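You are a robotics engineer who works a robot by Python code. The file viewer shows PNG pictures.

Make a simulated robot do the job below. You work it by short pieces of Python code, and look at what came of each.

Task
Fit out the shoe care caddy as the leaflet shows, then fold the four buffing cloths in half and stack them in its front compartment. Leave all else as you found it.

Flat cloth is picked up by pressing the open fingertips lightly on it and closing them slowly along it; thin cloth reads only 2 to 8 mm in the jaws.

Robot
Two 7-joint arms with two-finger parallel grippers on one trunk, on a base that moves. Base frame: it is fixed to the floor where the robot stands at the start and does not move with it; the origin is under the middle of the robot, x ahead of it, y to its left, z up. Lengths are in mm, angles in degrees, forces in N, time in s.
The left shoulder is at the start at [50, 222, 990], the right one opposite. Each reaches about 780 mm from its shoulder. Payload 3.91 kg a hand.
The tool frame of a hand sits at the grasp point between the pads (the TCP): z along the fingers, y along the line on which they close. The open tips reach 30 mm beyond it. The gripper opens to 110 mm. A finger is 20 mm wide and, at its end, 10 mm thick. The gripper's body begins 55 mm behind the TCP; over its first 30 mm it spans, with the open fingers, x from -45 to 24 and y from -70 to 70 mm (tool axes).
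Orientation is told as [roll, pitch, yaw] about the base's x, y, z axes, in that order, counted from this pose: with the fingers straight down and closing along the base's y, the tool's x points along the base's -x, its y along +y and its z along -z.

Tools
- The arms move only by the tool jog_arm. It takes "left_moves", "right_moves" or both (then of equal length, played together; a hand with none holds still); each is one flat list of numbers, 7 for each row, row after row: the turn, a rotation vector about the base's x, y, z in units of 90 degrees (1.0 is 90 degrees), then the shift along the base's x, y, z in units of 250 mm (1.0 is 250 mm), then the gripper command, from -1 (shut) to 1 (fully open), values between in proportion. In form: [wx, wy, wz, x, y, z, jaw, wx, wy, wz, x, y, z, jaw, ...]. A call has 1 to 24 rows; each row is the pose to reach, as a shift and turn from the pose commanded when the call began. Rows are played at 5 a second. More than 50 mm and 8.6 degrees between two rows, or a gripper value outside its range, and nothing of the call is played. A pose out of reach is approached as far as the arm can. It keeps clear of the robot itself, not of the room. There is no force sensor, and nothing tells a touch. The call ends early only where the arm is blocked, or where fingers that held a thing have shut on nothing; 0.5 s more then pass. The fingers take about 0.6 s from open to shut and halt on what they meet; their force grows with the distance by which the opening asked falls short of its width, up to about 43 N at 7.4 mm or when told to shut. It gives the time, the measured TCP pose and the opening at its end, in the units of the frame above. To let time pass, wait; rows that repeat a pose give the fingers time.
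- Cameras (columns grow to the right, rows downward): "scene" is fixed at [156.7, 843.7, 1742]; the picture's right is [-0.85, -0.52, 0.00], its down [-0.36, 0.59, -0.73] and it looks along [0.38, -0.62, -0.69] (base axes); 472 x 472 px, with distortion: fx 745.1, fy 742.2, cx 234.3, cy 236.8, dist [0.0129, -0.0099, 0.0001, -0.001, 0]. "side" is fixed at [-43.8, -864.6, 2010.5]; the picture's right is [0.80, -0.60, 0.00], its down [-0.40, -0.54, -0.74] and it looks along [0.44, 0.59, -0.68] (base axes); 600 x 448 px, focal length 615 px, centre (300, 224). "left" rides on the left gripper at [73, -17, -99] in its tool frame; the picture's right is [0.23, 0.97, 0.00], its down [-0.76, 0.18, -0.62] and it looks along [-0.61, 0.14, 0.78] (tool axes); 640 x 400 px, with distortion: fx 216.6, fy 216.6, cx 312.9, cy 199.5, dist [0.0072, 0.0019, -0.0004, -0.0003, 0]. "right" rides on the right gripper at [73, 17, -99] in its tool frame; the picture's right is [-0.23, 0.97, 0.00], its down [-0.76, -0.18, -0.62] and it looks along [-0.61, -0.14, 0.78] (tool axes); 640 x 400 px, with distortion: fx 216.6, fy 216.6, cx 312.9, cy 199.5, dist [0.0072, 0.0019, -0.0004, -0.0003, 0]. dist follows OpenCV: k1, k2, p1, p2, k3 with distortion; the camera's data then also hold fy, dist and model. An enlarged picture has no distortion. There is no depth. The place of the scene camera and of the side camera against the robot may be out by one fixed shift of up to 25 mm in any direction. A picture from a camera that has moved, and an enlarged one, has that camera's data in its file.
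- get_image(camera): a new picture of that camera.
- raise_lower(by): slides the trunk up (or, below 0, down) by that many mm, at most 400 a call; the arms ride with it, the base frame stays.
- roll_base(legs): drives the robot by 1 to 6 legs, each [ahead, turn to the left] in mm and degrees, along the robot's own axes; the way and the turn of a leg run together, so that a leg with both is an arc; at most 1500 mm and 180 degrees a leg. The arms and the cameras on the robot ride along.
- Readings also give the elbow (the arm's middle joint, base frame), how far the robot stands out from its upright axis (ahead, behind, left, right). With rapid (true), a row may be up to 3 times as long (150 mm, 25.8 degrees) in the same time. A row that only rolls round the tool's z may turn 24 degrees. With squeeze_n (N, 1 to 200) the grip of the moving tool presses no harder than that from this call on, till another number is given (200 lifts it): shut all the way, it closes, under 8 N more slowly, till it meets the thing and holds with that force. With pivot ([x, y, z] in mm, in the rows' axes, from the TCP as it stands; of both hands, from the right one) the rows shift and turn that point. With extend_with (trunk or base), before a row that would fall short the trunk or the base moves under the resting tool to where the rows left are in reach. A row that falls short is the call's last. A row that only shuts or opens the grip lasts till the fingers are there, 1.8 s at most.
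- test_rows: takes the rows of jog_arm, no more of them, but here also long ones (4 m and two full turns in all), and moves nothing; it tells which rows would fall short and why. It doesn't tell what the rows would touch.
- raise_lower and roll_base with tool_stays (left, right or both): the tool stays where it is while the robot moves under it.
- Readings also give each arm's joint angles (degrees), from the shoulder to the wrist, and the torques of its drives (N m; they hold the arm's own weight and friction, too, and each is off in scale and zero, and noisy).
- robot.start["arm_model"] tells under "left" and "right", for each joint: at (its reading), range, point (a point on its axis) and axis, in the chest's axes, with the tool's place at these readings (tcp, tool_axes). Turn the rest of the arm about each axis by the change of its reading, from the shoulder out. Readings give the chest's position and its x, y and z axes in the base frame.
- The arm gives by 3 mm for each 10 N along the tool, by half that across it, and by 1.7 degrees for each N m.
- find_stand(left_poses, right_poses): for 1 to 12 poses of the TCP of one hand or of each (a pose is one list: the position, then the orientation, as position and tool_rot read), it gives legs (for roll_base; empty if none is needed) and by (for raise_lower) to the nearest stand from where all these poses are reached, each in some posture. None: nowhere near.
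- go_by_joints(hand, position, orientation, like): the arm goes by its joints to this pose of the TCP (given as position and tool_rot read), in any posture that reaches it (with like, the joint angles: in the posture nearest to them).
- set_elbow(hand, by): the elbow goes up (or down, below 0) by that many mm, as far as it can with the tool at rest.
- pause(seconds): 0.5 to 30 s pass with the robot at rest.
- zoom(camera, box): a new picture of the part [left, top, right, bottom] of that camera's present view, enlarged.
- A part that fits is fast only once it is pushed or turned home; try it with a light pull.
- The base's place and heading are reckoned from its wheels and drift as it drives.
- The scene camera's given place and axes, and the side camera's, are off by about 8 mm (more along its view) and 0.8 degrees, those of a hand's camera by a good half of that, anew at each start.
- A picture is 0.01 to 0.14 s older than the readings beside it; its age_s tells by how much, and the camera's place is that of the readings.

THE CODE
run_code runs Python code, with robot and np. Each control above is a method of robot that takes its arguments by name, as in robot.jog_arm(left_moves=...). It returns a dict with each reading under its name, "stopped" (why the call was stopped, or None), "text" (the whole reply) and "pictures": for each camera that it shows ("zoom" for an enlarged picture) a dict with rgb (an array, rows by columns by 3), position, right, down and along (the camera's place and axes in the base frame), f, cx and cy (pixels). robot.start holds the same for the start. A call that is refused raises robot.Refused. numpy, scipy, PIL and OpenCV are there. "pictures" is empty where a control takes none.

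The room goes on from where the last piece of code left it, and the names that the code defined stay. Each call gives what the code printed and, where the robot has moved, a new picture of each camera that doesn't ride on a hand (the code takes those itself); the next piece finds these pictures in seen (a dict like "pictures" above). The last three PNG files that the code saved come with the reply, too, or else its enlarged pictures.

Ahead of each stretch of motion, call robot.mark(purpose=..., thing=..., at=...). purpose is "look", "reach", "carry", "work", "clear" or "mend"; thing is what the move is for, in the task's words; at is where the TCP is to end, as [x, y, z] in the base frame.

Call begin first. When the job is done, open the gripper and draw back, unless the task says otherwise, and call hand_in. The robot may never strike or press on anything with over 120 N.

Request:
begin()

```text
The code runs in /workdir/runs/start0.
clock: 0.0
left_position: [398.8, 307.7, 1029.7]
left_tool_rot: [0.0, 0.1, 0.0]
left_width: 109.9
left_joint angles: [-19.5, 134.4, 35.2, 94.6, 132.0, -93.6, 27.4]
left_joint torques: [8.86, 4.4, 3.34, -3.95, 0.0, 0.0, 0.02]
left_elbow: [138.0, 427.0, 1189.0]
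right_position: [403.4, 6.6, 1029.5]
right_tool_rot: [0.0, 0.0, 0.0]
right_width: 109.9
right_joint angles: [127.5, 9.6, -96.4, 78.2, -53.8, 97.8, -111.0]
right_joint torques: [10.38, 3.57, 4.53, -3.79, 0.23, -0.08, -0.09]
right_elbow: [287.0, -252.0, 1169.0]
trunk travel left (down, up): [-232.0, 250.0]
robot x, y, heading: [-2.1, 1.5, 0.2]
stands out: [450.0, 290.0, 500.0, 310.0]
chest position: [0.0, -0.0, 990.0]
chest axes: [[1.0, 0.0, 0.0], [0.0, 1.0, 0.0], [0.0, 0.0, 1.0]]
at 0 s; pictures: scene, side
```

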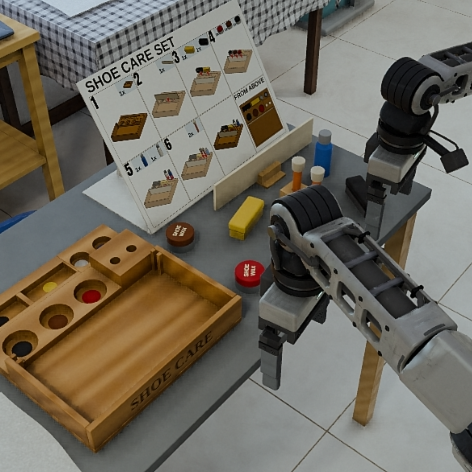

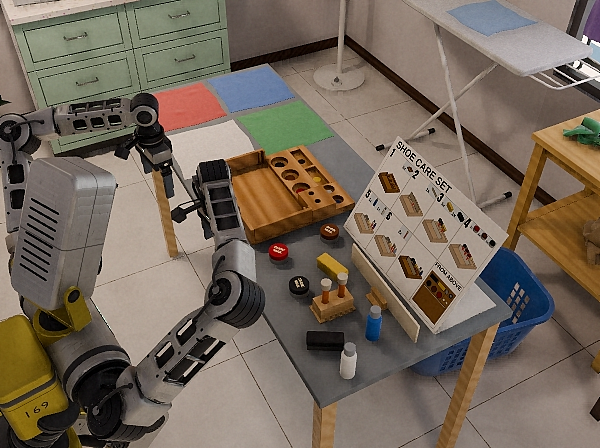

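```python
from PIL import Image
import json
print(robot.start.keys())
print(robot.start['arm_model'])
def save(p,name):
    Image.fromarray(np.asarray(p['rgb']).astype(np.uint8)).save(name)
def z(cam,box,name):
    r=robot.zoom(camera=cam,box=box)
    p=r['pictures']['zoom']
    save(p,name)
    print(name,p['rgb'].shape,{k:v for k,v in p.items() if k!='rgb'})
    return p
a=z('scene',[70,0,300,230],'a.png')
b=z('side',[340,130,510,340],'b.png')
c=z('scene',[0,200,250,450],'c.png')
```

```text
dict_keys(['stopped', 'text', 'clock', 'left_position', 'left_tool_rot', 'left_width', 'left_joint angles', 'left_joint torques', 'left_elbow', 'right_position', 'right_tool_rot', 'right_width', 'right_joint angles', 'right_joint torques', 'right_elbow', 'trunk travel left (down, up)', 'robot x, y, heading', 'stands out', 'chest position', 'chest axes', 'pictures', 'arm_model'])
{'left': {'at': [-19.53, 134.42, 35.21, 94.62, 131.98, -93.57, 27.44], 'range': [[-66.0, 170.0], [-23.0, 147.0], [-147.0, 147.0], [2.0, 144.0], [-164.0, 164.0], [-115.0, 115.0], [-172.0, 172.0]], 'point': [[50.0, 157.8, 0.0], [50.0, 222.2, 0.0], [70.9, 286.0, 58.9], [137.8, 426.7, 198.6], [225.6, 397.9, 217.6], [399.1, 307.9, 229.7], [399.0, 307.8, 174.7]], 'axis': [[0.0, -1.0, 0.0], [0.9425, 0.0, -0.3343], [-0.234, -0.7142, -0.6597], [0.3484, 0.5719, -0.7427], [-0.8859, 0.4598, -0.0614], [-0.4608, -0.8875, 0.0011], [0.0012, 0.0006, 1.0]], 'slides': [False, False, False, False, False, False, False], 'tcp': [398.8, 307.7, 39.7], 'tool_axes': [[-1.0, 0.0, 0.0012], [0.0, 1.0, -0.0006], [-0.0012, -0.0006, -1.0]]}, 'right': {'at': [127.49, 9.63, -96.36, 78.24, -53.83, 97.82, -110.98], 'range': [[-66.0, 170.0], [-23.0, 147.0], [-147.0, 147.0], [2.0, 144.0], [-164.0, 164.0], [-115.0, 115.0], [-172.0, 172.0]], 'point':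 [[50.0, -157.8, 0.0], [50.0, -222.2, 0.0], [119.8, -237.2, 53.6], [286.8, -252.4, 178.9], [334.0, -174.4, 203.0], [403.4, 6.7, 229.5], [403.4, 6.7, 174.5]], 'axis': [[0.0, -1.0, 0.0], [0.6087, 0.0, -0.7934], [0.7822, -0.1673, 0.6001], [-0.5902, 0.1092, 0.7998], [0.3546, 0.9252, 0.1353], [-0.9338, 0.3579, -0.0001], [-0.0002, -0.0006, -1.0]], 'slides': [False, False, False, False, False, False, False], 'tcp': [403.4, 6.6, 39.5], 'tool_axes': [[-1.0, -0.0002, 0.0002], [-0.0002, 1.0, -0.0006], [-0.0002, -0.0006, -1.0]]}}
a.png (472, 472, 3) {'position': array([ 156.7,  843.7, 1742. ]), 'right': array([-0.8524, -0.5229,  0.    ]), 'down': array([-0.3595,  0.586 , -0.7262]), 'along': array([ 0.3797, -0.619 , -0.6875]), 'f': 1524.8, 'cx': 336.6, 'cy': 485.9, 'age_s': 0.044}
b.png (448, 600, 3) {'position': array([ -43.8, -864.6, 2010.5]), 'right': array([ 0.8034, -0.5955,  0.    ]), 'down': array([-0.4032, -0.544 , -0.7359]), 'along': array([ 0.4382,  0.5912, -0.6771]), 'f': 1312.9, 'cx': 33.3, 'cy': 200.5, 'age_s': 0.039}
c.png (472, 472, 3) {'position': array([ 156.7,  843.7, 1742. ]), 'right': array([-0.8524, -0.5229,  0.    ]), 'down': array([-0.3595,  0.586 , -0.7262]), 'along': array([ 0.3797, -0.619 , -0.6875]), 'f': 1402.6, 'cx': 441.1, 'cy': 69.4, 'age_s': 0.044}
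at 0 s; pictures: a.png, b.png, c.png
```

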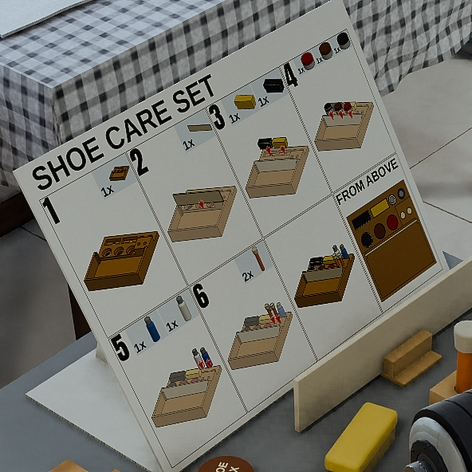

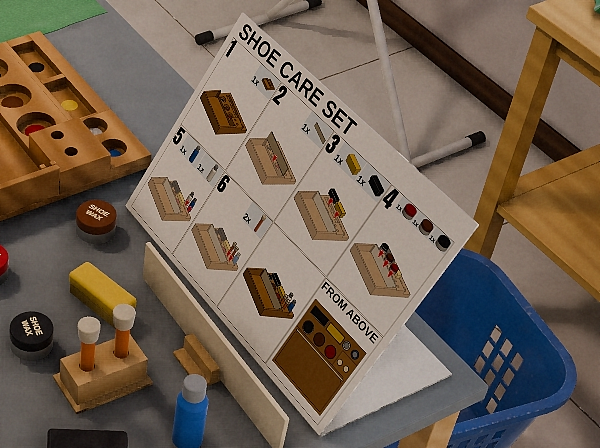

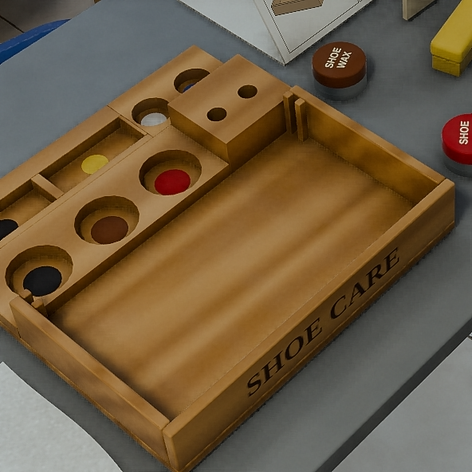

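```python
a=z('scene',[135,45,215,125],'a.png')
b=z('scene',[180,10,260,90],'b.png')
c=z('scene',[205,70,295,160],'c.png')
```

```text
a.png (472, 472, 3) {'position': array([ 156.7,  843.7, 1742. ]), 'right': array([-0.8524, -0.5229,  0.    ]), 'down': array([-0.3595,  0.586 , -0.7262]), 'along': array([ 0.3797, -0.619 , -0.6875]), 'f': 4382.7, 'cx': 584.1, 'cy': 1131.7, 'age_s': 0.044}
b.png (472, 472, 3) {'position': array([ 156.7,  843.7, 1742. ]), 'right': array([-0.8524, -0.5229,  0.    ]), 'down': array([-0.3595,  0.586 , -0.7262]), 'along': array([ 0.3797, -0.619 , -0.6875]), 'f': 4382.7, 'cx': 319.6, 'cy': 1338.1, 'age_s': 0.044}
c.png (472, 472, 3) {'position': array([ 156.7,  843.7, 1742. ]), 'right': array([-0.8524, -0.5229,  0.    ]), 'down': array([-0.3595,  0.586 , -0.7262]), 'along': array([ 0.3797, -0.619 , -0.6875]), 'f': 3897.0, 'cx': 153.6, 'cy': 875.2, 'age_s': 0.044}
at 0 s; pictures: a.png, b.png, c.png
```

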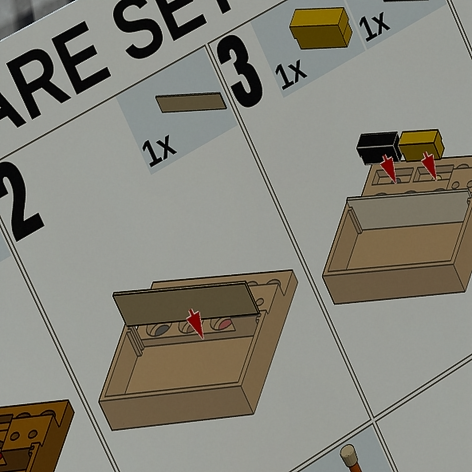

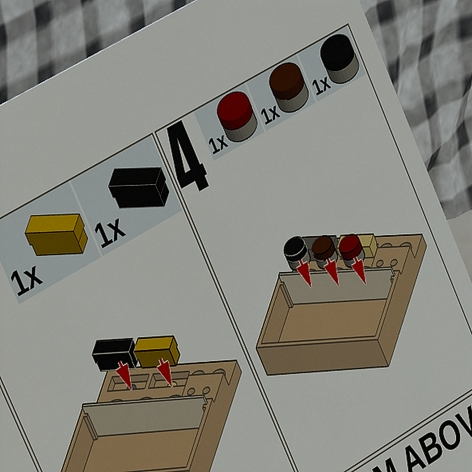

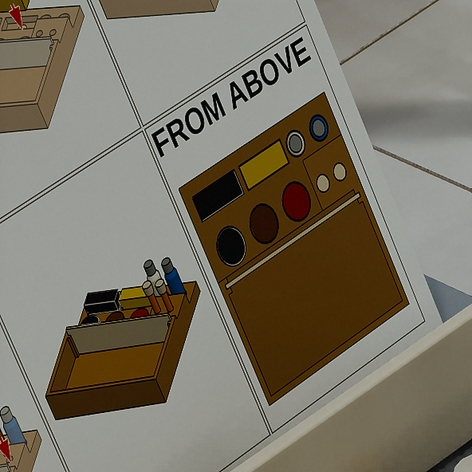

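```python
a=z('scene',[115,135,195,215],'a.png')
b=z('scene',[160,110,240,190],'b.png')
c=z('side',[390,240,490,330],'c.png')
```

```text
a.png (472, 472, 3) {'position': array([ 156.7,  843.7, 1742. ]), 'right': array([-0.8524, -0.5229,  0.    ]), 'down': array([-0.3595,  0.586 , -0.7262]), 'along': array([ 0.3797, -0.619 , -0.6875]), 'f': 4378.3, 'cx': 701.5, 'cy': 600.3, 'age_s': 0.044}
b.png (472, 472, 3) {'position': array([ 156.7,  843.7, 1742. ]), 'right': array([-0.8524, -0.5229,  0.    ]), 'down': array([-0.3595,  0.586 , -0.7262]), 'along': array([ 0.3797, -0.619 , -0.6875]), 'f': 4378.3, 'cx': 437.3, 'cy': 747.7, 'age_s': 0.044}
c.png (448, 600, 3) {'position': array([ -43.8, -864.6, 2010.5]), 'right': array([ 0.8034, -0.5955,  0.    ]), 'down': array([-0.4032, -0.544 , -0.7359]), 'along': array([ 0.4382,  0.5912, -0.6771]), 'f': 3063.5, 'cx': -396.9, 'cy': -79.6, 'age_s': 0.039}
at 0 s; pictures: a.png, b.png, c.png
```

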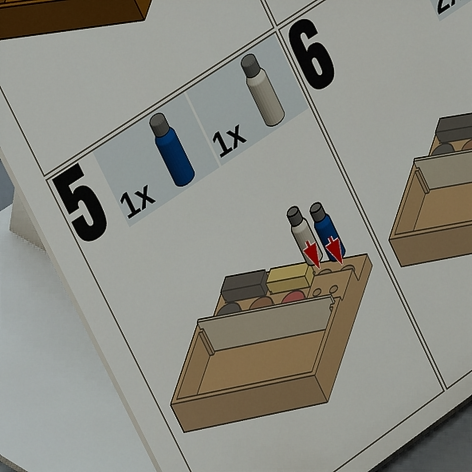

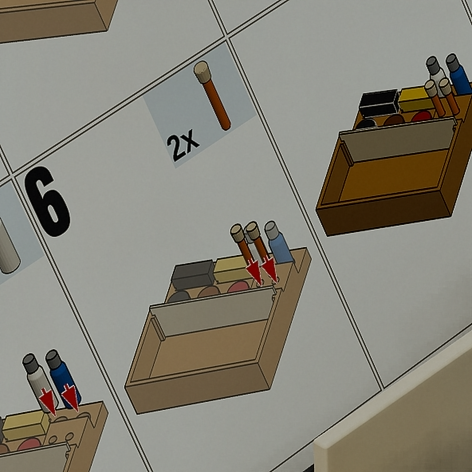

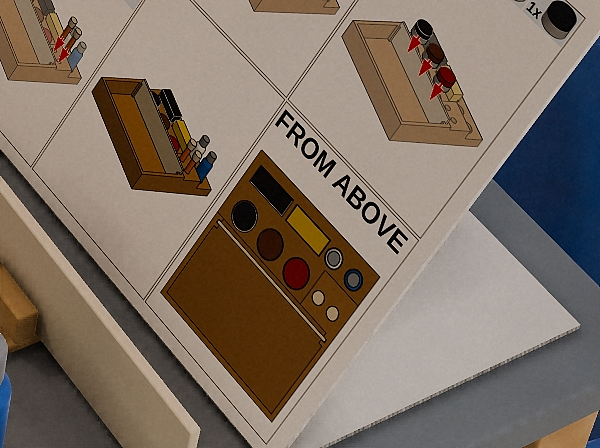

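```python
a=z('side',[255,220,445,390],'a.png')
b=z('side',[210,130,370,250],'b.png')
c=z('side',[130,50,350,200],'c.png')
```

```text
a.png (448, 600, 3) {'position': array([ -43.8, -864.6, 2010.5]), 'right': array([ 0.8034, -0.5955,  0.    ]), 'down': array([-0.4032, -0.544 , -0.7359]), 'along': array([ 0.4382,  0.5912, -0.6771]), 'f': 1621.9, 'cx': 168.2, 'cy': 10.5, 'age_s': 0.039}
b.png (448, 600, 3) {'position': array([ -43.8, -864.6, 2010.5]), 'right': array([ 0.8034, -0.5955,  0.    ]), 'down': array([-0.4032, -0.544 , -0.7359]), 'along': array([ 0.4382,  0.5912, -0.6771]), 'f': 2297.6, 'cx': 337.3, 'cy': 350.9, 'age_s': 0.039}
c.png (448, 600, 3) {'position': array([ -43.8, -864.6, 2010.5]), 'right': array([ 0.8034, -0.5955,  0.    ]), 'down': array([-0.4032, -0.544 , -0.7359]), 'along': array([ 0.4382,  0.5912, -0.6771]), 'f': 1678.5, 'cx': 463.6, 'cy': 494.0, 'age_s': 0.039}
at 0 s; pictures: a.png, b.png, c.png
```

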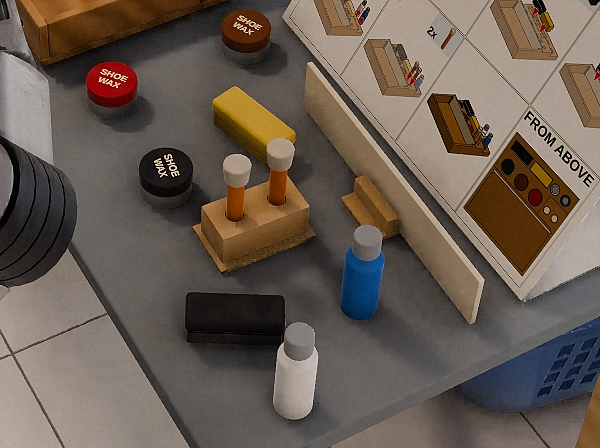

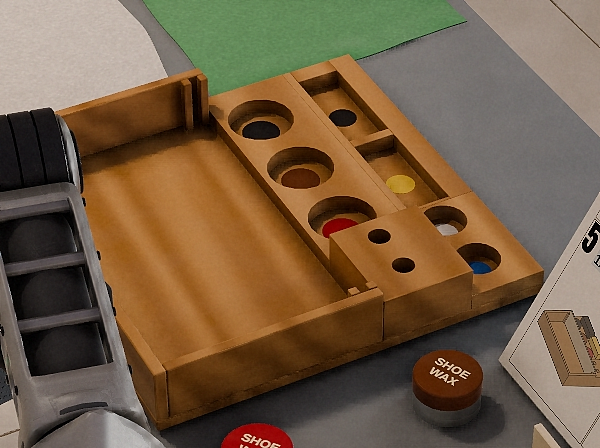

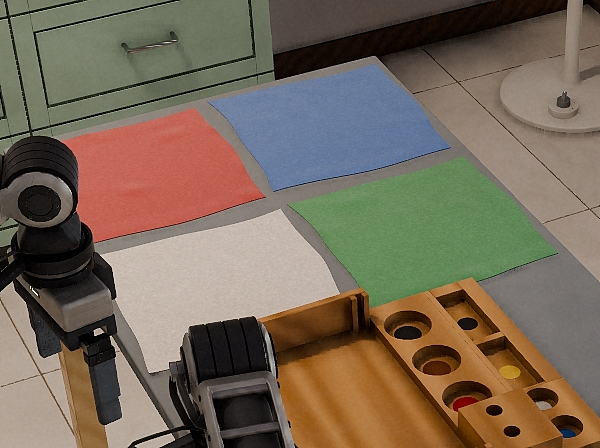

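```python
def g(cam,name=None):
    r=robot.get_image(camera=cam)
    p=r['pictures'][cam]
    if name: save(p,name)
    return p
L0=g('left','a.png'); R0=g('right','b.png')
for p in (L0,R0): print({k:v for k,v in p.items() if k!='rgb'})
S0=g('scene'); D0=g('side')
for p in (S0,D0): print({k:v for k,v in p.items() if k!='rgb'})
```

```text
{'position': array([ 325.9,  290.8, 1128.3]), 'right': array([-0.2275,  0.9737, -0.    ]), 'down': array([0.7633, 0.1783, 0.621 ]), 'along': array([ 0.6048,  0.1413, -0.7838]), 'f': 216.6, 'cx': 312.9, 'cy': 199.5, 'fy': 216.6, 'dist': array([ 0.0072,  0.0019, -0.0004, -0.0003,  0.    ]), 'model': 'radial', 'age_s': 0.032}
{'position': array([ 329.5,   24. , 1127.8]), 'right': array([ 0.2269,  0.9739, -0.001 ]), 'down': array([ 0.7626, -0.1771,  0.6222]), 'along': array([ 0.6058, -0.142 , -0.7829]), 'f': 216.6, 'cx': 312.9, 'cy': 199.5, 'fy': 216.6, 'dist': array([ 0.0072,  0.0019, -0.0004, -0.0003,  0.    ]), 'model': 'radial', 'age_s': 0.041}
{'position': array([ 156.7,  843.7, 1742. ]), 'right': array([-0.8524, -0.5229,  0.    ]), 'down': array([-0.3595,  0.586 , -0.7262]), 'along': array([ 0.3797, -0.619 , -0.6875]), 'f': 745.1, 'cx': 234.3, 'cy': 236.8, 'fy': 742.2, 'dist': array([ 0.0129, -0.0099,  0.0001, -0.001 ,  0.    ]), 'model': 'radial', 'age_s': 0.044}
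{'position': array([ -43.8, -864.6, 2010.5]), 'right': array([ 0.8034, -0.5955,  0.    ]), 'down': array([-0.4032, -0.544 , -0.7359]), 'along': array([ 0.4382,  0.5912, -0.6771]), 'f': 615.4, 'cx': 300.0, 'cy': 224.0, 'age_s': 0.039}
at 0 s; pictures: a.png, b.png
```

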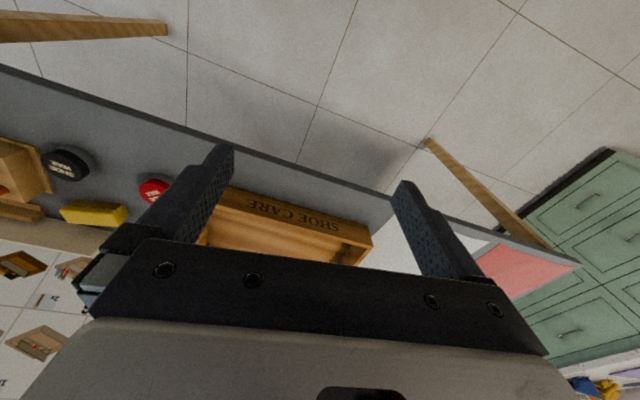

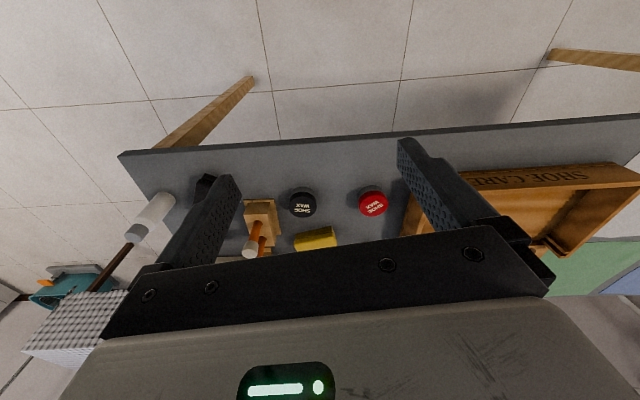

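```python
import cv2
from scipy.spatial.transform import Rotation as Rot
from scipy.optimize import least_squares
from PIL import ImageDraw
np.set_printoptions(precision=1,suppress=True,linewidth=150)
def Kof(p): return np.array([[p['f'],0,p['cx']],[0,p.get('fy',p['f']),p['cy']],[0,0,1.]])
def Rof(p):
    M=np.array([p['right'],p['down'],p['along']],float)
    U,_,Vt=np.linalg.svd(M); return U@Vt
def ray(p,u,v):
    d=p.get('dist',None)
    if d is not None:
        xy=cv2.undistortPoints(np.array([[[u,v]]],float),Kof(p),np.array(d,float))[0,0]
    else: xy=np.array([(u-p['cx'])/p['f'],(v-p['cy'])/p.get('fy',p['f'])])
    r=Rof(p).T@np.array([xy[0],xy[1],1.]); return np.array(p['position'],float),r/np.linalg.norm(r)
def onz(p,u,v,zz):
    o,r=ray(p,u,v); return o+r*(zz-o[2])/r[2]
def proj(p,X):
    X=np.atleast_2d(np.array(X,float)); c=(X-np.array(p['position']))@Rof(p).T
    x=c[:,0]/c[:,2]; y=c[:,1]/c[:,2]
    d=p.get('dist',None)
    if d is not None:
        r2=x*x+y*y; k=1+d[0]*r2+d[1]*r2*r2
        x,y=x*k+2*d[2]*x*y+d[3]*(r2+2*x*x), y*k+d[2]*(r2+2*y*y)+2*d[3]*x*y
    return np.stack([x*p['f']+p['cx'],y*p.get('fy',p['f'])+p['cy']],1)
def tri(obs):
    A=np.zeros((3,3));b=np.zeros(3);rs=[]
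    for p,u,v in obs:
        o,r=ray(p,u,v);M=np.eye(3)-np.outer(r,r);A+=M;b+=M@o;rs.append((o,r))
    X=np.linalg.solve(A,b)
    return X,np.array([np.linalg.norm(np.cross(X-o,r)) for o,r in rs])
print('red',tri([(S0,249,270),(D0,278.5,250)]),tri([(R0,373,203),(L0,153,190)]))
print('black',tri([(D0,299,283.5),(R0,303,205),(L0,65,167)]),tri([(R0,303,205),(L0,65,167)]))
print('brown',tri([(S0,180,232),(D0,329,230)]))
print('table corner FR',tri([(S0,432,190),(D0,321,404)]),tri([(R0,117,156),(D0,321,404)]))
print('caddy FR top',tri([(S0,241,296),(D0,253,229)]))
Zs={}
Zs['s1']=z('scene',[80,215,180,315],'a.png')
Zs['s2']=z('scene',[0,255,100,355+20],'b.png')
Zs['s3']=z('scene',[200,110,350,260],'c.png')
```

```text
red (array([591.8,  96.2, 852.8]), array([6.1, 6.1])) (array([600.1,  73.5, 824. ]), array([2.2, 2.2]))
black (array([566.9, -35.8, 845.8]), array([10.5, 14.6,  7.1])) (array([583.5, -53.4, 819.3]), array([5.2, 5.2]))
brown (array([746. ,  76.8, 851.3]), array([8.3, 8.3]))
table corner FR (array([ 417.8, -311.6,  811.1]), array([5.3, 5.3])) (array([ 418.4, -313.9,  816.6]), array([2.7, 2.7]))
caddy FR top (array([562.3, 175.4, 883.2]), array([9.1, 9.1]))
a.png (472, 472, 3) {'position': array([ 156.7,  843.7, 1742. ]), 'right': array([-0.9, -0.5,  0. ]), 'down': array([-0.4,  0.6, -0.7]), 'along': array([ 0.4, -0.6, -0.7]), 'f': 3505.5, 'cx': 726.1, 'cy': 102.8, 'age_s': 0.044}
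b.png (472, 472, 3) {'position': array([ 156.7,  843.7, 1742. ]), 'right': array([-0.9, -0.5,  0. ]), 'down': array([-0.4,  0.6, -0.7]), 'along': array([ 0.4, -0.6, -0.7]), 'f': 2922.8, 'cx': 936.3, 'cy': -71.6, 'age_s': 0.044}
c.png (472, 472, 3) {'position': array([ 156.7,  843.7, 1742. ]), 'right': array([-0.9, -0.5,  0. ]), 'down': array([-0.4,  0.6, -0.7]), 'along': array([ 0.4, -0.6, -0.7]), 'f': 2335.8, 'cx': 108.3, 'cy': 398.9, 'age_s': 0.044}
at 0 s; pictures: a.png, b.png, c.png
```

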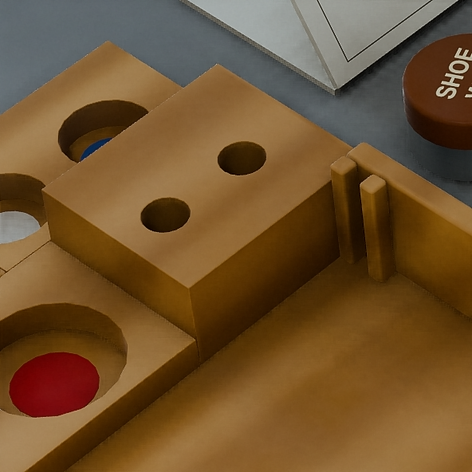

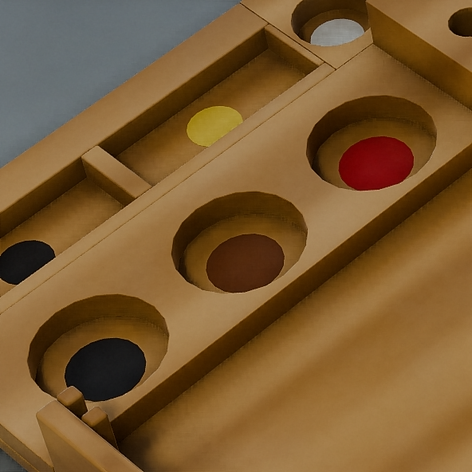

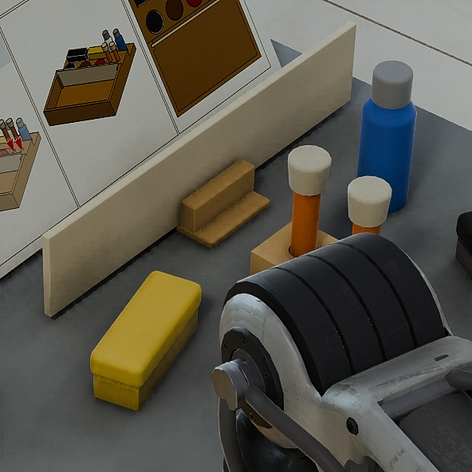

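```python
np.set_printoptions(precision=2,suppress=True,linewidth=150)
Z={}
def z(cam,box,key,name=None):
    r=robot.zoom(camera=cam,box=[float(b) for b in box])
    p=dict(r['pictures']['zoom']); p['cam']=cam
    if cam in('left','right'):
        p['tcp']=np.array(r[cam+'_position']) if cam+'_position' in r else None
        p['trot']=np.array(r[cam+'_tool_rot']) if cam+'_tool_rot' in r else None
    Z[key]=p
    save(p,name or key+'.png')
    return p
r=robot.zoom(camera='left',box=[0,0,100,100]); print(r.keys())
z('scene',[235,320,315,400],'sLf'); z('scene',[335,175,415,255],'sRf'); z('side',[125,150,225,225],'dLf')
```

```text
dict_keys(['stopped', 'text', '4.02 times; it has an f, cx and cy of its own', 'pictures'])
at 0 s; pictures: sLf.png, sRf.png, dLf.png
```

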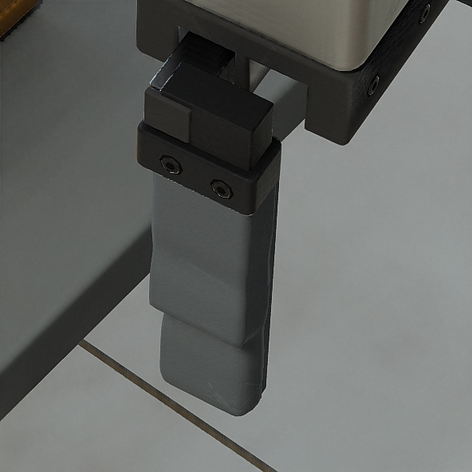

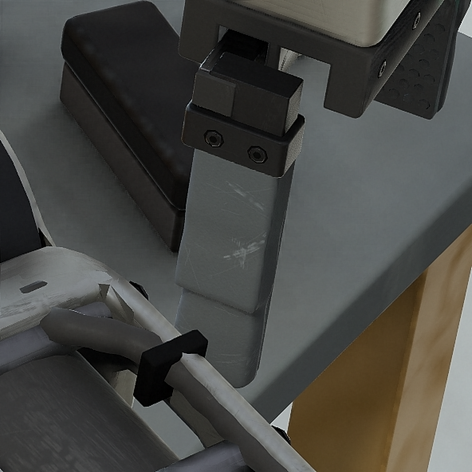

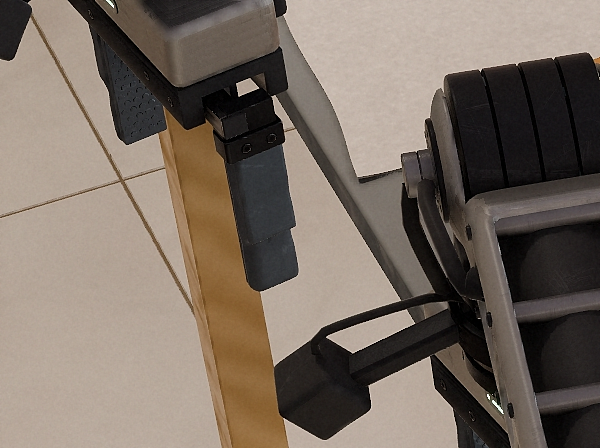

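```python
z('right',[230,160,400,266],'r1'); z('right',[440,140,640,265],'r2'); z('right',[100,130,260,260],'r3')
```

```text
at 0 s; pictures: r1.png, r2.png, r3.png
```

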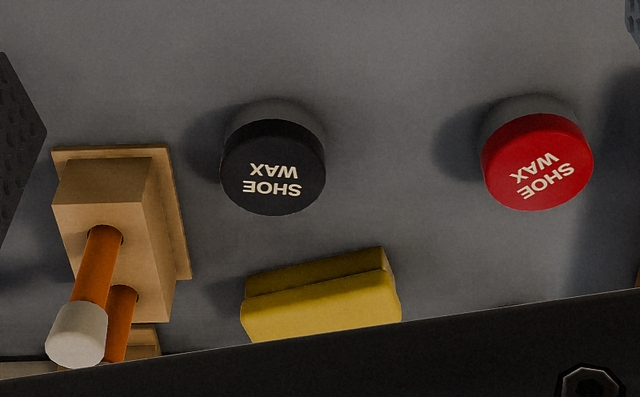

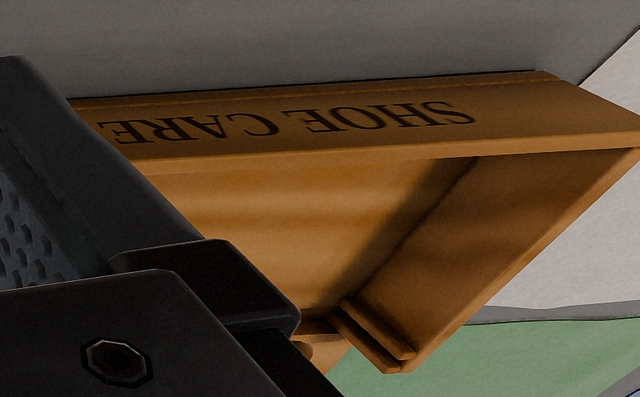

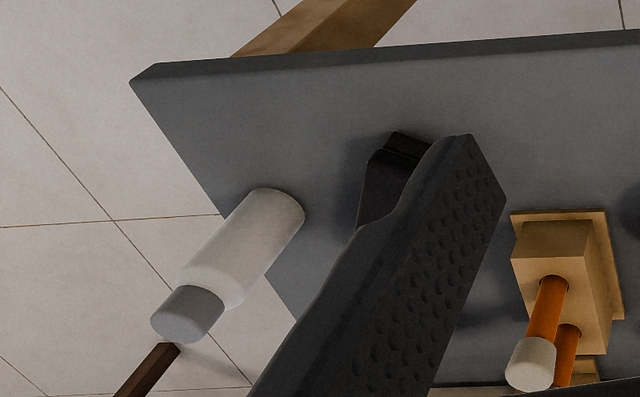

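```python
z('left',[10,130,180,236],'l1'); z('left',[215,165,395,277],'l2'); z('left',[400,120,600,290],'l3')
```

```text
at 0 s; pictures: l1.png, l2.png, l3.png
```

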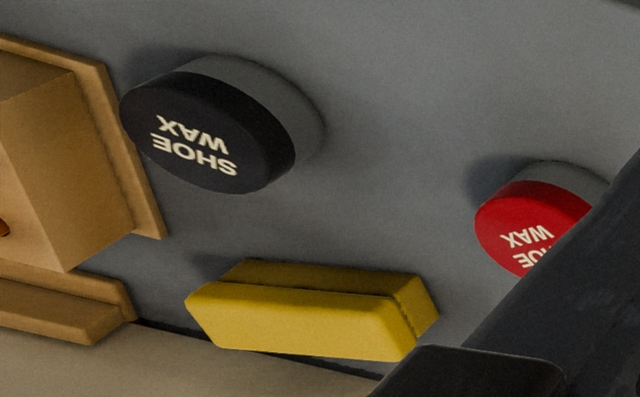

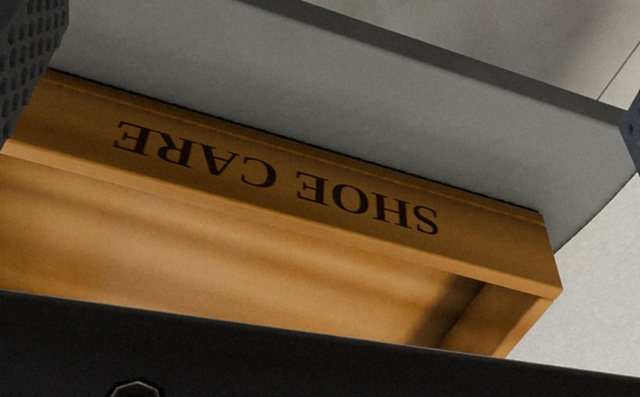

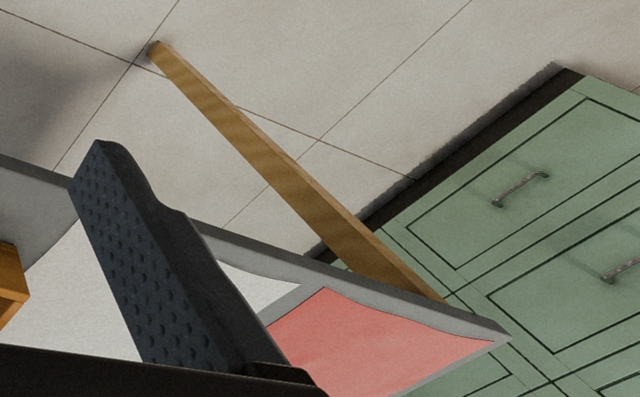

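```python
z('side',[255,215,375,305],'d1'); z('side',[260,140,370,222],'d2'); z('side',[290,320,410,410],'d3')
```

```text
at 0 s; pictures: d1.png, d2.png, d3.png
```

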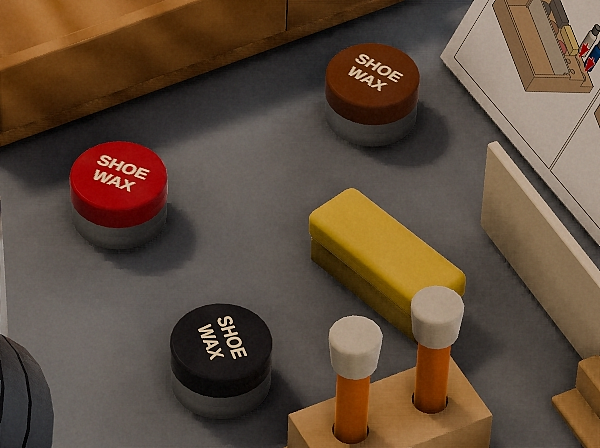

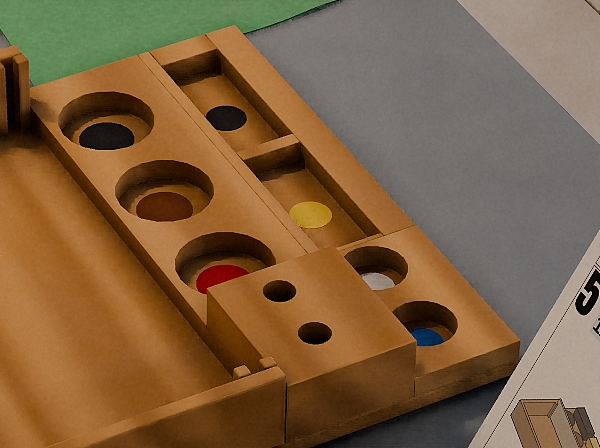

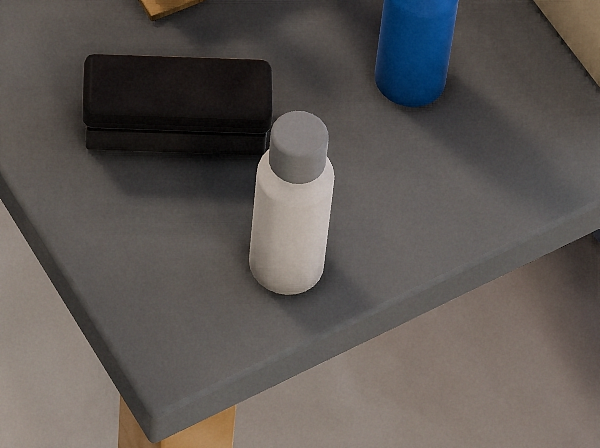

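```python
z('scene',[155,205,275,325],'s4'); z('scene',[40,370,140,470],'s5'); z('side',[215,185,315,260],'d4')
```

```text
at 0 s; pictures: s4.png, s5.png, d4.png
```

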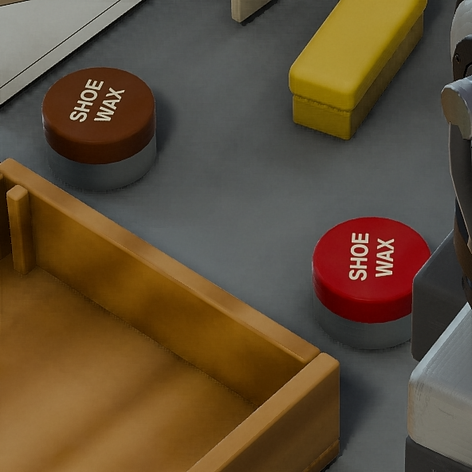

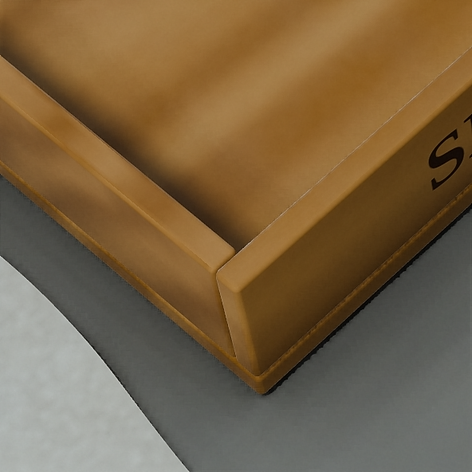

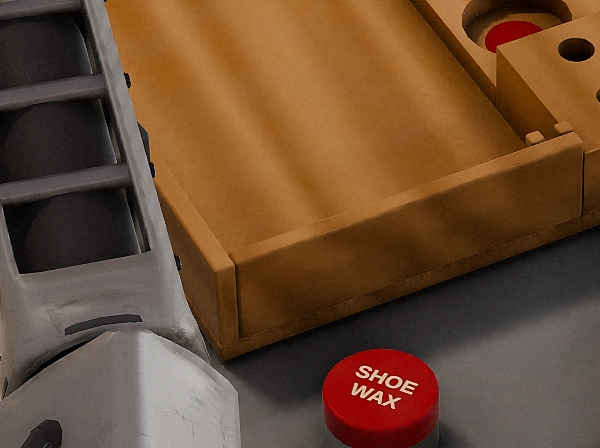

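```python
for k,p in dict(L0=L0,R0=R0,S0=S0,D0=D0).items():
    p['cam']={'L':'left','R':'right','S':'scene','D':'side'}[k[0]]; Z[k]=p
for k,p in Zs.items(): p['cam']='scene'; Z[k]=p
R0tool=np.diag([-1.,1,-1])
def toolR(rpy): return Rot.from_euler('xyz',rpy,degrees=True).as_matrix()@R0tool
st=robot.start
def T2B(pos,rpy,pt): return np.array(pos)+toolR(rpy)@np.array(pt,float)
def textc(key,c,rad,thr=0.55):
    im=Z[key]['rgb'].astype(float); mn=im.min(2)
    yy,xx=np.mgrid[:im.shape[0],:im.shape[1]]
    m=((xx-c[0])/rad[0])**2+((yy-c[1])/rad[1])**2<1
    hi=np.percentile(mn[m],97); lo=np.percentile(mn[m],30)
    w=np.clip((mn-lo)/(hi-lo),0,1)*m; w[w<0.3]=0
    return (w*xx).sum()/w.sum(),(w*yy).sum()/w.sum()
OBS={}  # name -> list of (key,u,v,sigma_px)
def ob(name,*items):
    for it in items:
        OBS.setdefault(name,[]).append((it[0],it[1],it[2],it[3] if len(it)>3 else 1.5))
for n,k,c,rad in [('redT','r1',(540,174),(42,30)),('redT','d1',(119,174),(40,28)),('redT','s4',(371,257),(42,32)),('redT','d4',(381,387),(45,32)),
   ('blkT','r1',(272,180),(40,26)),('blkT','l1',(193,147),(54,36)),('blkT','d1',(222,339),(38,30)),('brnT','d1',(372,73),(38,26)),('brnT','s4',(97,102),(42,30))]:
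    u,v=textc(k,c,rad); print(n,k,round(u,1),round(v,1)); ob(n,(k,u,v,1.0))
ob('redA',('r1',534,168),('l1',526,238),('d1',114,183),('s4',385,257))
ob('dau1',('r1',74,349,2),('d1',356,331),('s3',370,187))
ob('dau2',('d1',438,301),('s3',309,157))
ob('wcap',('r3',180,326,2),('d3',300,129))
ob('tabFR',('r3',129,82,2),('d3',150,426,4),('S0',432,190,1))
ob('cFLt',('l2',562,289,2),('s5',238,289,3))
ob('cFLb',('l2',542,213),('s5',263,395),('r2',546,71,2))
ob('cFRt',('s4',340,363,2),('d4',218,270,2))
ob('h1',('s1',165,214),('d2',279,291)); ob('h2',('s1',242,158),('d2',315,333))
ob('bFL',('s1',190,288),('d2',207,289)); ob('bBL',('s1',42,190),('d2',334,247)); ob('bBR',('s1',217,64),('d2',416,345))
ob('cBR',('s1',108,41),('d2',519,340))
ob('wBlk',('s2',98,350),('d2',106,121)); ob('wBrn',('s2',239,242),('d2',164,190))
ob('dotY',('s2',214,126),('d2',311,215)); 
ob('rackFL',('r1',167,145),('l1',103,64,2)); ob('rackBL',('r1',191,279),('l1',165,238))
ob('yelb',('r1',382,246),('l1',421,276),('s4',349,141))
KNOWN={}
lp,lr=st['left_position'],st['left_tool_rot']; rp,rr=st['right_position'],st['right_tool_rot']
ob('fL+o',('sLf',199,399,3)); KNOWN['fL+o']=(T2B(lp,lr,[0,64,29.5]),1.5)
ob('fL-o',('dLf',275,286,3)); KNOWN['fL-o']=(T2B(lp,lr,[0,-64,29.5]),1.5)
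ob('fL+i',('dLf',145,137,3)); KNOWN['fL+i']=(T2B(lp,lr,[0,55,29.5]),1.5)
ob('fR+oc',('sRf',244,388,3)); KNOWN['fR+oc']=(T2B(rp,rr,[8.5,64,29.5]),2)
ob('fR-ic',('sRf',432,119,3)); KNOWN['fR-ic']=(T2B(rp,rr,[8.5,-55,29.5]),2)
CAMS=['scene','side','left','right']
CAL={c:np.zeros(6) for c in CAMS}
def corr(p,cal=None):
    if isinstance(p,str): p=Z[p]
    c=(cal or CAL)[p['cam']]; R=Rof(p); q=dict(p)
    Rn=Rot.from_rotvec(np.radians(c[:3])).as_matrix()@R
    q['right'],q['down'],q['along']=Rn; q['position']=np.array(p['position'])+R.T@c[3:]
    return q
PLANE={} # name->(z,sigma)
LM={}
def BA(verbose=True):
    names=[n for n in OBS if len(OBS[n])>1 or n in KNOWN or n in PLANE]
    X0=[]
    for n in names:
        if n in KNOWN: X0.append(KNOWN[n][0])
        elif n in PLANE: k,u,v,s=OBS[n][0]; X0.append(onz(corr(k),u,v,PLANE[n][0]))
        else: X0.append(tri([(corr(k),u,v) for k,u,v,s in OBS[n]])[0])
    keys=sorted({o[0] for n in names for o in OBS[n]})
    byk={k:[(i,o[1],o[2],o[3]) for i,n in enumerate(names) for o in OBS[n] if o[0]==k] for k in keys}
    byk={k:np.array(v) for k,v in byk.items()}
    Rs,Rd=Rof(Z['S0']),Rof(Z['D0'])
    def f(x,rep=False):
        cal={c:x[6*i:6*i+6] for i,c in enumerate(CAMS)}; sh=x[24:27]; X=x[27:].reshape(-1,3); res=[]
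        for k in keys:
            a=byk[k]; q=corr(k,cal); e=proj(q,X[a[:,0].astype(int)])-a[:,1:3]
            s=a[:,3]
            if Z[k]['cam'] in('left','right'):
                d=np.linalg.norm(X[a[:,0].astype(int)]-q['position'],axis=1); s=np.hypot(s,0.4*q['f']/d)
            res.append((e/s[:,None]).ravel())
            if rep:
                for aa,ee,ss in zip(a,e,s):
                    if np.linalg.norm(ee)>2*ss: print('  big',names[int(aa[0])],k,ee)
        for c in('left','right'): res+= [cal[c][:3]/0.35,cal[c][3:]/3]
        res+=[cal['scene'][:3]/0.6,(cal['scene'][3:]-Rs@sh)/np.array([5,5,10]),cal['side'][:3]/0.6,(cal['side'][3:]-Rd@sh)/np.array([5,5,10]),sh/14]
        for i,n in enumerate(names):
            if n in KNOWN: res.append((X[i]-KNOWN[n][0])/KNOWN[n][1])
            if n in PLANE: res.append([(X[i,2]-PLANE[n][0])/PLANE[n][1]])
        return np.concatenate(res)
    x0=np.concatenate([np.concatenate([CAL[c] for c in CAMS]),np.zeros(3),np.array(X0).ravel()])
    s=least_squares(f,x0,loss='soft_l1',f_scale=2,x_scale='jac')
    cov=np.linalg.pinv(s.jac.T@s.jac); sd=np.sqrt(np.diag(cov))
    for i,c in enumerate(CAMS): CAL[c]=s.x[6*i:6*i+6]; print(c,CAL[c],'+-',sd[6*i:6*i+6])
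    print('shift',s.x[24:27],'rms',np.sqrt(np.mean(s.fun**2))); f(s.x,True)
    for i,n in enumerate(names):
        LM[n]=s.x[27+3*i:30+3*i]
        if verbose: print(n,LM[n],sd[27+3*i:30+3*i])
BA()
```

```text
redT r1 540.8 174.3
redT d1 118.2 172.4
redT s4 369.9 257.0
redT d4 380.7 386.2
blkT r1 272.7 180.1
blkT l1 193.2 145.6
blkT d1 222.1 338.5
brnT d1 372.8 72.0
brnT s4 95.6 102.6
scene [-0.22  0.29 -0.02  2.49 -1.52  7.31] +- [0.31 0.3  0.24 5.34 5.74 6.75]
side [ 0.52 -0.24  0.35  8.32 12.14 10.11] +- [ 0.28  0.29  0.27  7.51  7.25 10.11]
left [-0.16  0.33 -0.35 -2.5  -2.67  0.51] +- [0.28 0.27 0.19 2.39 2.23 1.96]
right [ 0.02 -0.17  0.32  1.35  2.29 -0.95] +- [0.28 0.25 0.18 2.09 2.03 1.86]
shift [ 2.86 -8.63 -8.46] rms 0.4399240283732095
redT [602.15  76.17 832.14] [2.19 1.65 2.59]
blkT [576.59 -50.93 832.85] [2.22 2.03 2.76]
brnT [759.75  57.23 832.12] [3.29 2.08 3.29]
redA [596.98  72.5  832.06] [2.2  1.7  2.64]
dau1 [ 588.93 -139.37  910.37] [2.25 2.42 2.57]
dau2 [ 632.69 -147.02  910.16] [2.54 2.54 2.76]
wcap [ 522.48 -306.73  899.65] [2.3  3.31 2.9 ]
tabFR [ 425.34 -335.31  796.92] [2.49 3.8  3.76]
cFLt [615.73 470.51 859.2 ] [2.58 2.5  3.16]
cFLb [615.68 470.96 802.55] [2.5  2.53 3.23]
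cFRt [569.39 156.22 859.18] [1.97 1.6  2.38]
h1 [797.04 190.5  851.94] [3.51 2.05 3.31]
h2 [791.59 152.82 851.61] [3.46 2.05 3.28]
bFL [767.27 214.36 851.42] [3.29 1.97 3.18]
bBL [843.47 203.14 850.77] [3.9  2.19 3.55]
bBR [830.76 116.56 850.18] [3.8  2.22 3.52]
cBR [894.36 107.97 825.69] [4.4  2.41 4.  ]
wBlk [827.01 392.74 824.84] [4.08 2.55 3.92]
wBrn [816.46 321.41 825.74] [3.87 2.31 3.72]
dotY [880.06 269.26 811.81] [4.41 2.42 4.08]
rackFL [ 566.8  -105.79  801.78] [2.73 2.75 3.6 ]
rackBL [ 665.68 -125.03  802.25] [3.61 3.12 3.85]
yelb [665.19  -9.81 800.66] [2.96 2.26 3.32]
fL+o [ 399.92  372.29 1000.19] [1.17 1.39 1.42]
fL-o [398.15 243.54 999.76] [1.19 1.37 1.35]
fL+i [ 398.49  363.04 1000.5 ] [1.23 1.41 1.35]
fR+oc [394.75  70.56 999.99] [1.19 1.66 1.63]
fR-ic [ 394.4   -48.83 1000.36] [1.31 1.77 1.66]
at 0 s; pictures: none, as the robot has not moved
```

```python
def ortho(key,zz,xr,yr,s=1.0,grid=50,name=None):
    q=corr(key); xs=np.arange(xr[1],xr[0],-1/s); ys=np.arange(yr[1],yr[0],-1/s)
    Y,X=np.meshgrid(ys,xs); P=np.stack([X.ravel(),Y.ravel(),np.full(X.size,zz)],1)
    uv=proj(q,P).astype(np.float32).reshape(X.shape+(2,))
    back=(((P-q['position'])@np.array(q['along']))<=0).reshape(X.shape); uv[back]=-10
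    im=cv2.remap(np.asarray(q['rgb']).astype(np.uint8),uv[...,0],uv[...,1],cv2.INTER_CUBIC)
    I=Image.fromarray(im); d=ImageDraw.Draw(I)
    if grid:
        for x in range(int(np.ceil(xr[0]/grid))*grid,int(xr[1])+1,grid):
            v=(xr[1]-x)*s; d.text((2,v-5),str(x),fill=(255,255,0))
            for y in range(int(np.ceil(yr[0]/grid))*grid,int(yr[1])+1,grid):
                u=(yr[1]-y)*s; d.line([u-2,v,u+2,v],fill=(0,255,255)); d.line([u,v-2,u,v+2],fill=(0,255,255))
        for y in range(int(np.ceil(yr[0]/grid))*grid,int(yr[1])+1,grid):
            d.text(((yr[1]-y)*s-10,2),str(y),fill=(255,255,0))
    if name: I.save(name)
    return I
z('side',[130,50,350,200],'dc'); z('side',[255,220,445,390],'dp')
ortho('dc',800,(450,1250),(400,1300),1.0,100,'a.png')
ortho('D0',800,(350,1250),(-500,1300),0.6,100,'b.png')
z('side',[335,230,445,350],'d5','c.png')
```

```text
at 0 s; pictures: a.png, b.png, c.png
```

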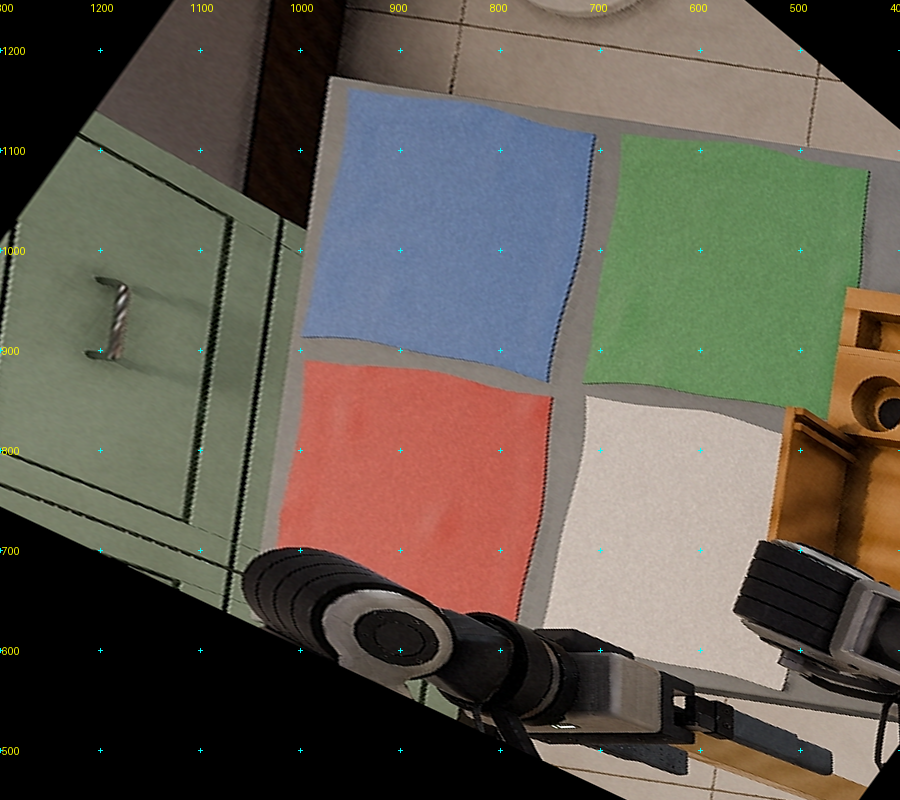

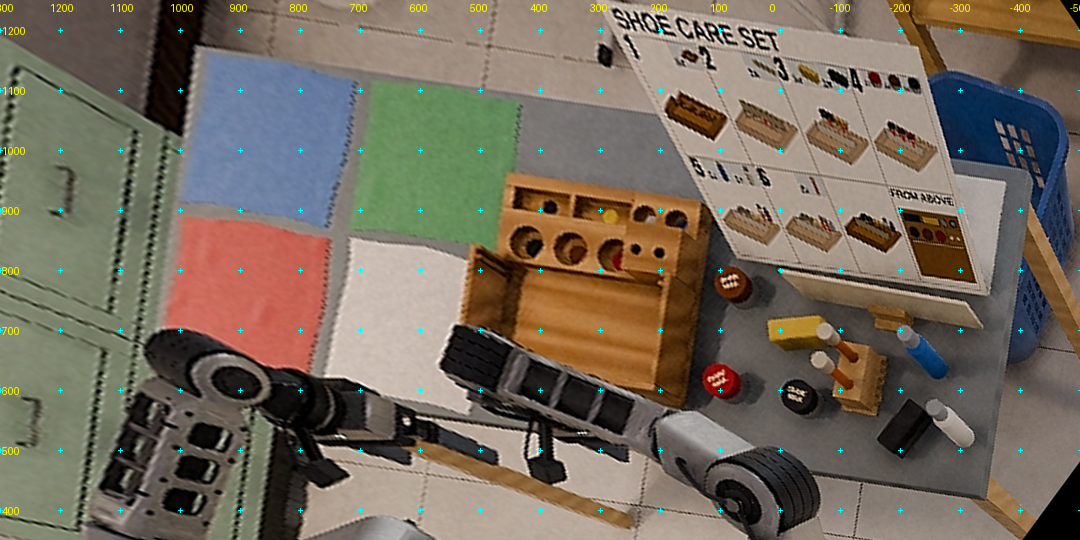

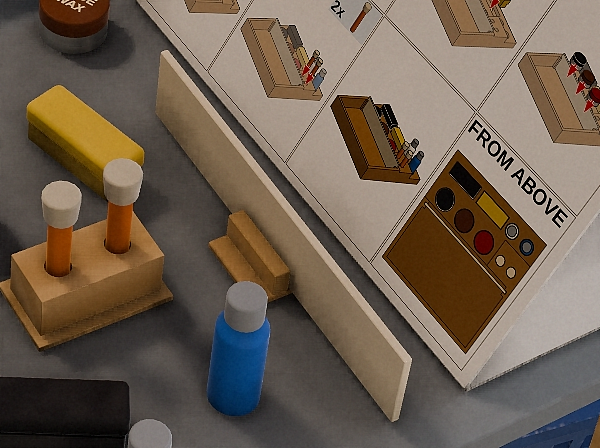

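```python
z('side',[0,140,300,448],'a'); z('side',[0,300,200,448],'b')
th=np.radians(-8.4)
def uv2xy(u,v): return np.array([u*np.cos(th)-v*np.sin(th),u*np.sin(th)+v*np.cos(th)])
def xy2uv(p): return np.array([p[0]*np.cos(th)+p[1]*np.sin(th),-p[0]*np.sin(th)+p[1]*np.cos(th)])
for n in LM: print(n,xy2uv(LM[n]),LM[n][2].round(1))
print(robot.find_stand(right_poses=[[730,-160,900,0,0,80],[522,-306,900,0,0,0],[780,290,900,0,0,80]]))
print(robot.find_stand(right_poses=[[730,-160,900,0,0,80],[522,-306,900,0,0,0],[780,290,900,0,0,80],[890,370,870,0,0,80]]))
print(robot.find_stand(left_poses=[[1000,940,830,0,0,-98]],right_poses=[[975,760,830,0,0,82]]))
```

```text
redT [584.56 163.31] 832.1
blkT [577.84  33.84] 832.8
brnT [743.24 167.6 ] 832.1
redA [579.99 158.93] 832.1
dau1 [602.97 -51.84] 910.4
dau2 [647.38 -53.02] 910.2
wcap [ 561.68 -227.11] 899.7
tabFR [ 469.76 -269.58] 796.9
cFLt [540.39 555.41] 859.2
cFLb [540.28 555.85] 802.6
cFRt [540.46 237.72] 859.2
h1 [760.66 304.89] 851.9
h2 [760.77 266.82] 851.6
bFL [727.73 324.15] 851.4
bBL [804.75 324.18] 850.8
bBR [804.82 236.67] 850.2
cBR [868.99 237.46] 825.7
wBlk [760.76 509.34] 824.8
wBrn [760.75 437.23] 825.7
dotY [831.28 394.93] 811.8
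rackFL [576.17 -21.85] 801.8
rackBL [676.81 -26.44] 802.3
yelb [659.49  87.47] 800.7
fL+o [341.24 426.71] 1000.2
fL-o [358.31 299.09] 999.8
fL+i [341.18 417.35] 1000.5
fR+oc [380.21 127.47] 1000.0
fR-ic [397.3    9.31] 1000.4
{'stopped': None, 'text': 'legs: [[0.0, 38.7], [480.2, 0.0], [0.0, -38.7]]\nby: 0.0', 'legs': [[0.0, 38.7], [480.2, 0.0], [0.0, -38.7]], 'by': 0.0, 'pictures': {}}
{'stopped': None, 'text': 'legs: [[0.0, 45.0], [424.3, 0.0], [0.0, -15.0]]\nby: 0.0', 'legs': [[0.0, 45.0], [424.3, 0.0], [0.0, -15.0]], 'by': 0.0, 'pictures': {}}
{'stopped': None, 'text': 'legs: None\nby: None', 'legs': None, 'by': None, 'pictures': {}}
at 0 s; pictures: scene, side, a.png, b.png
```

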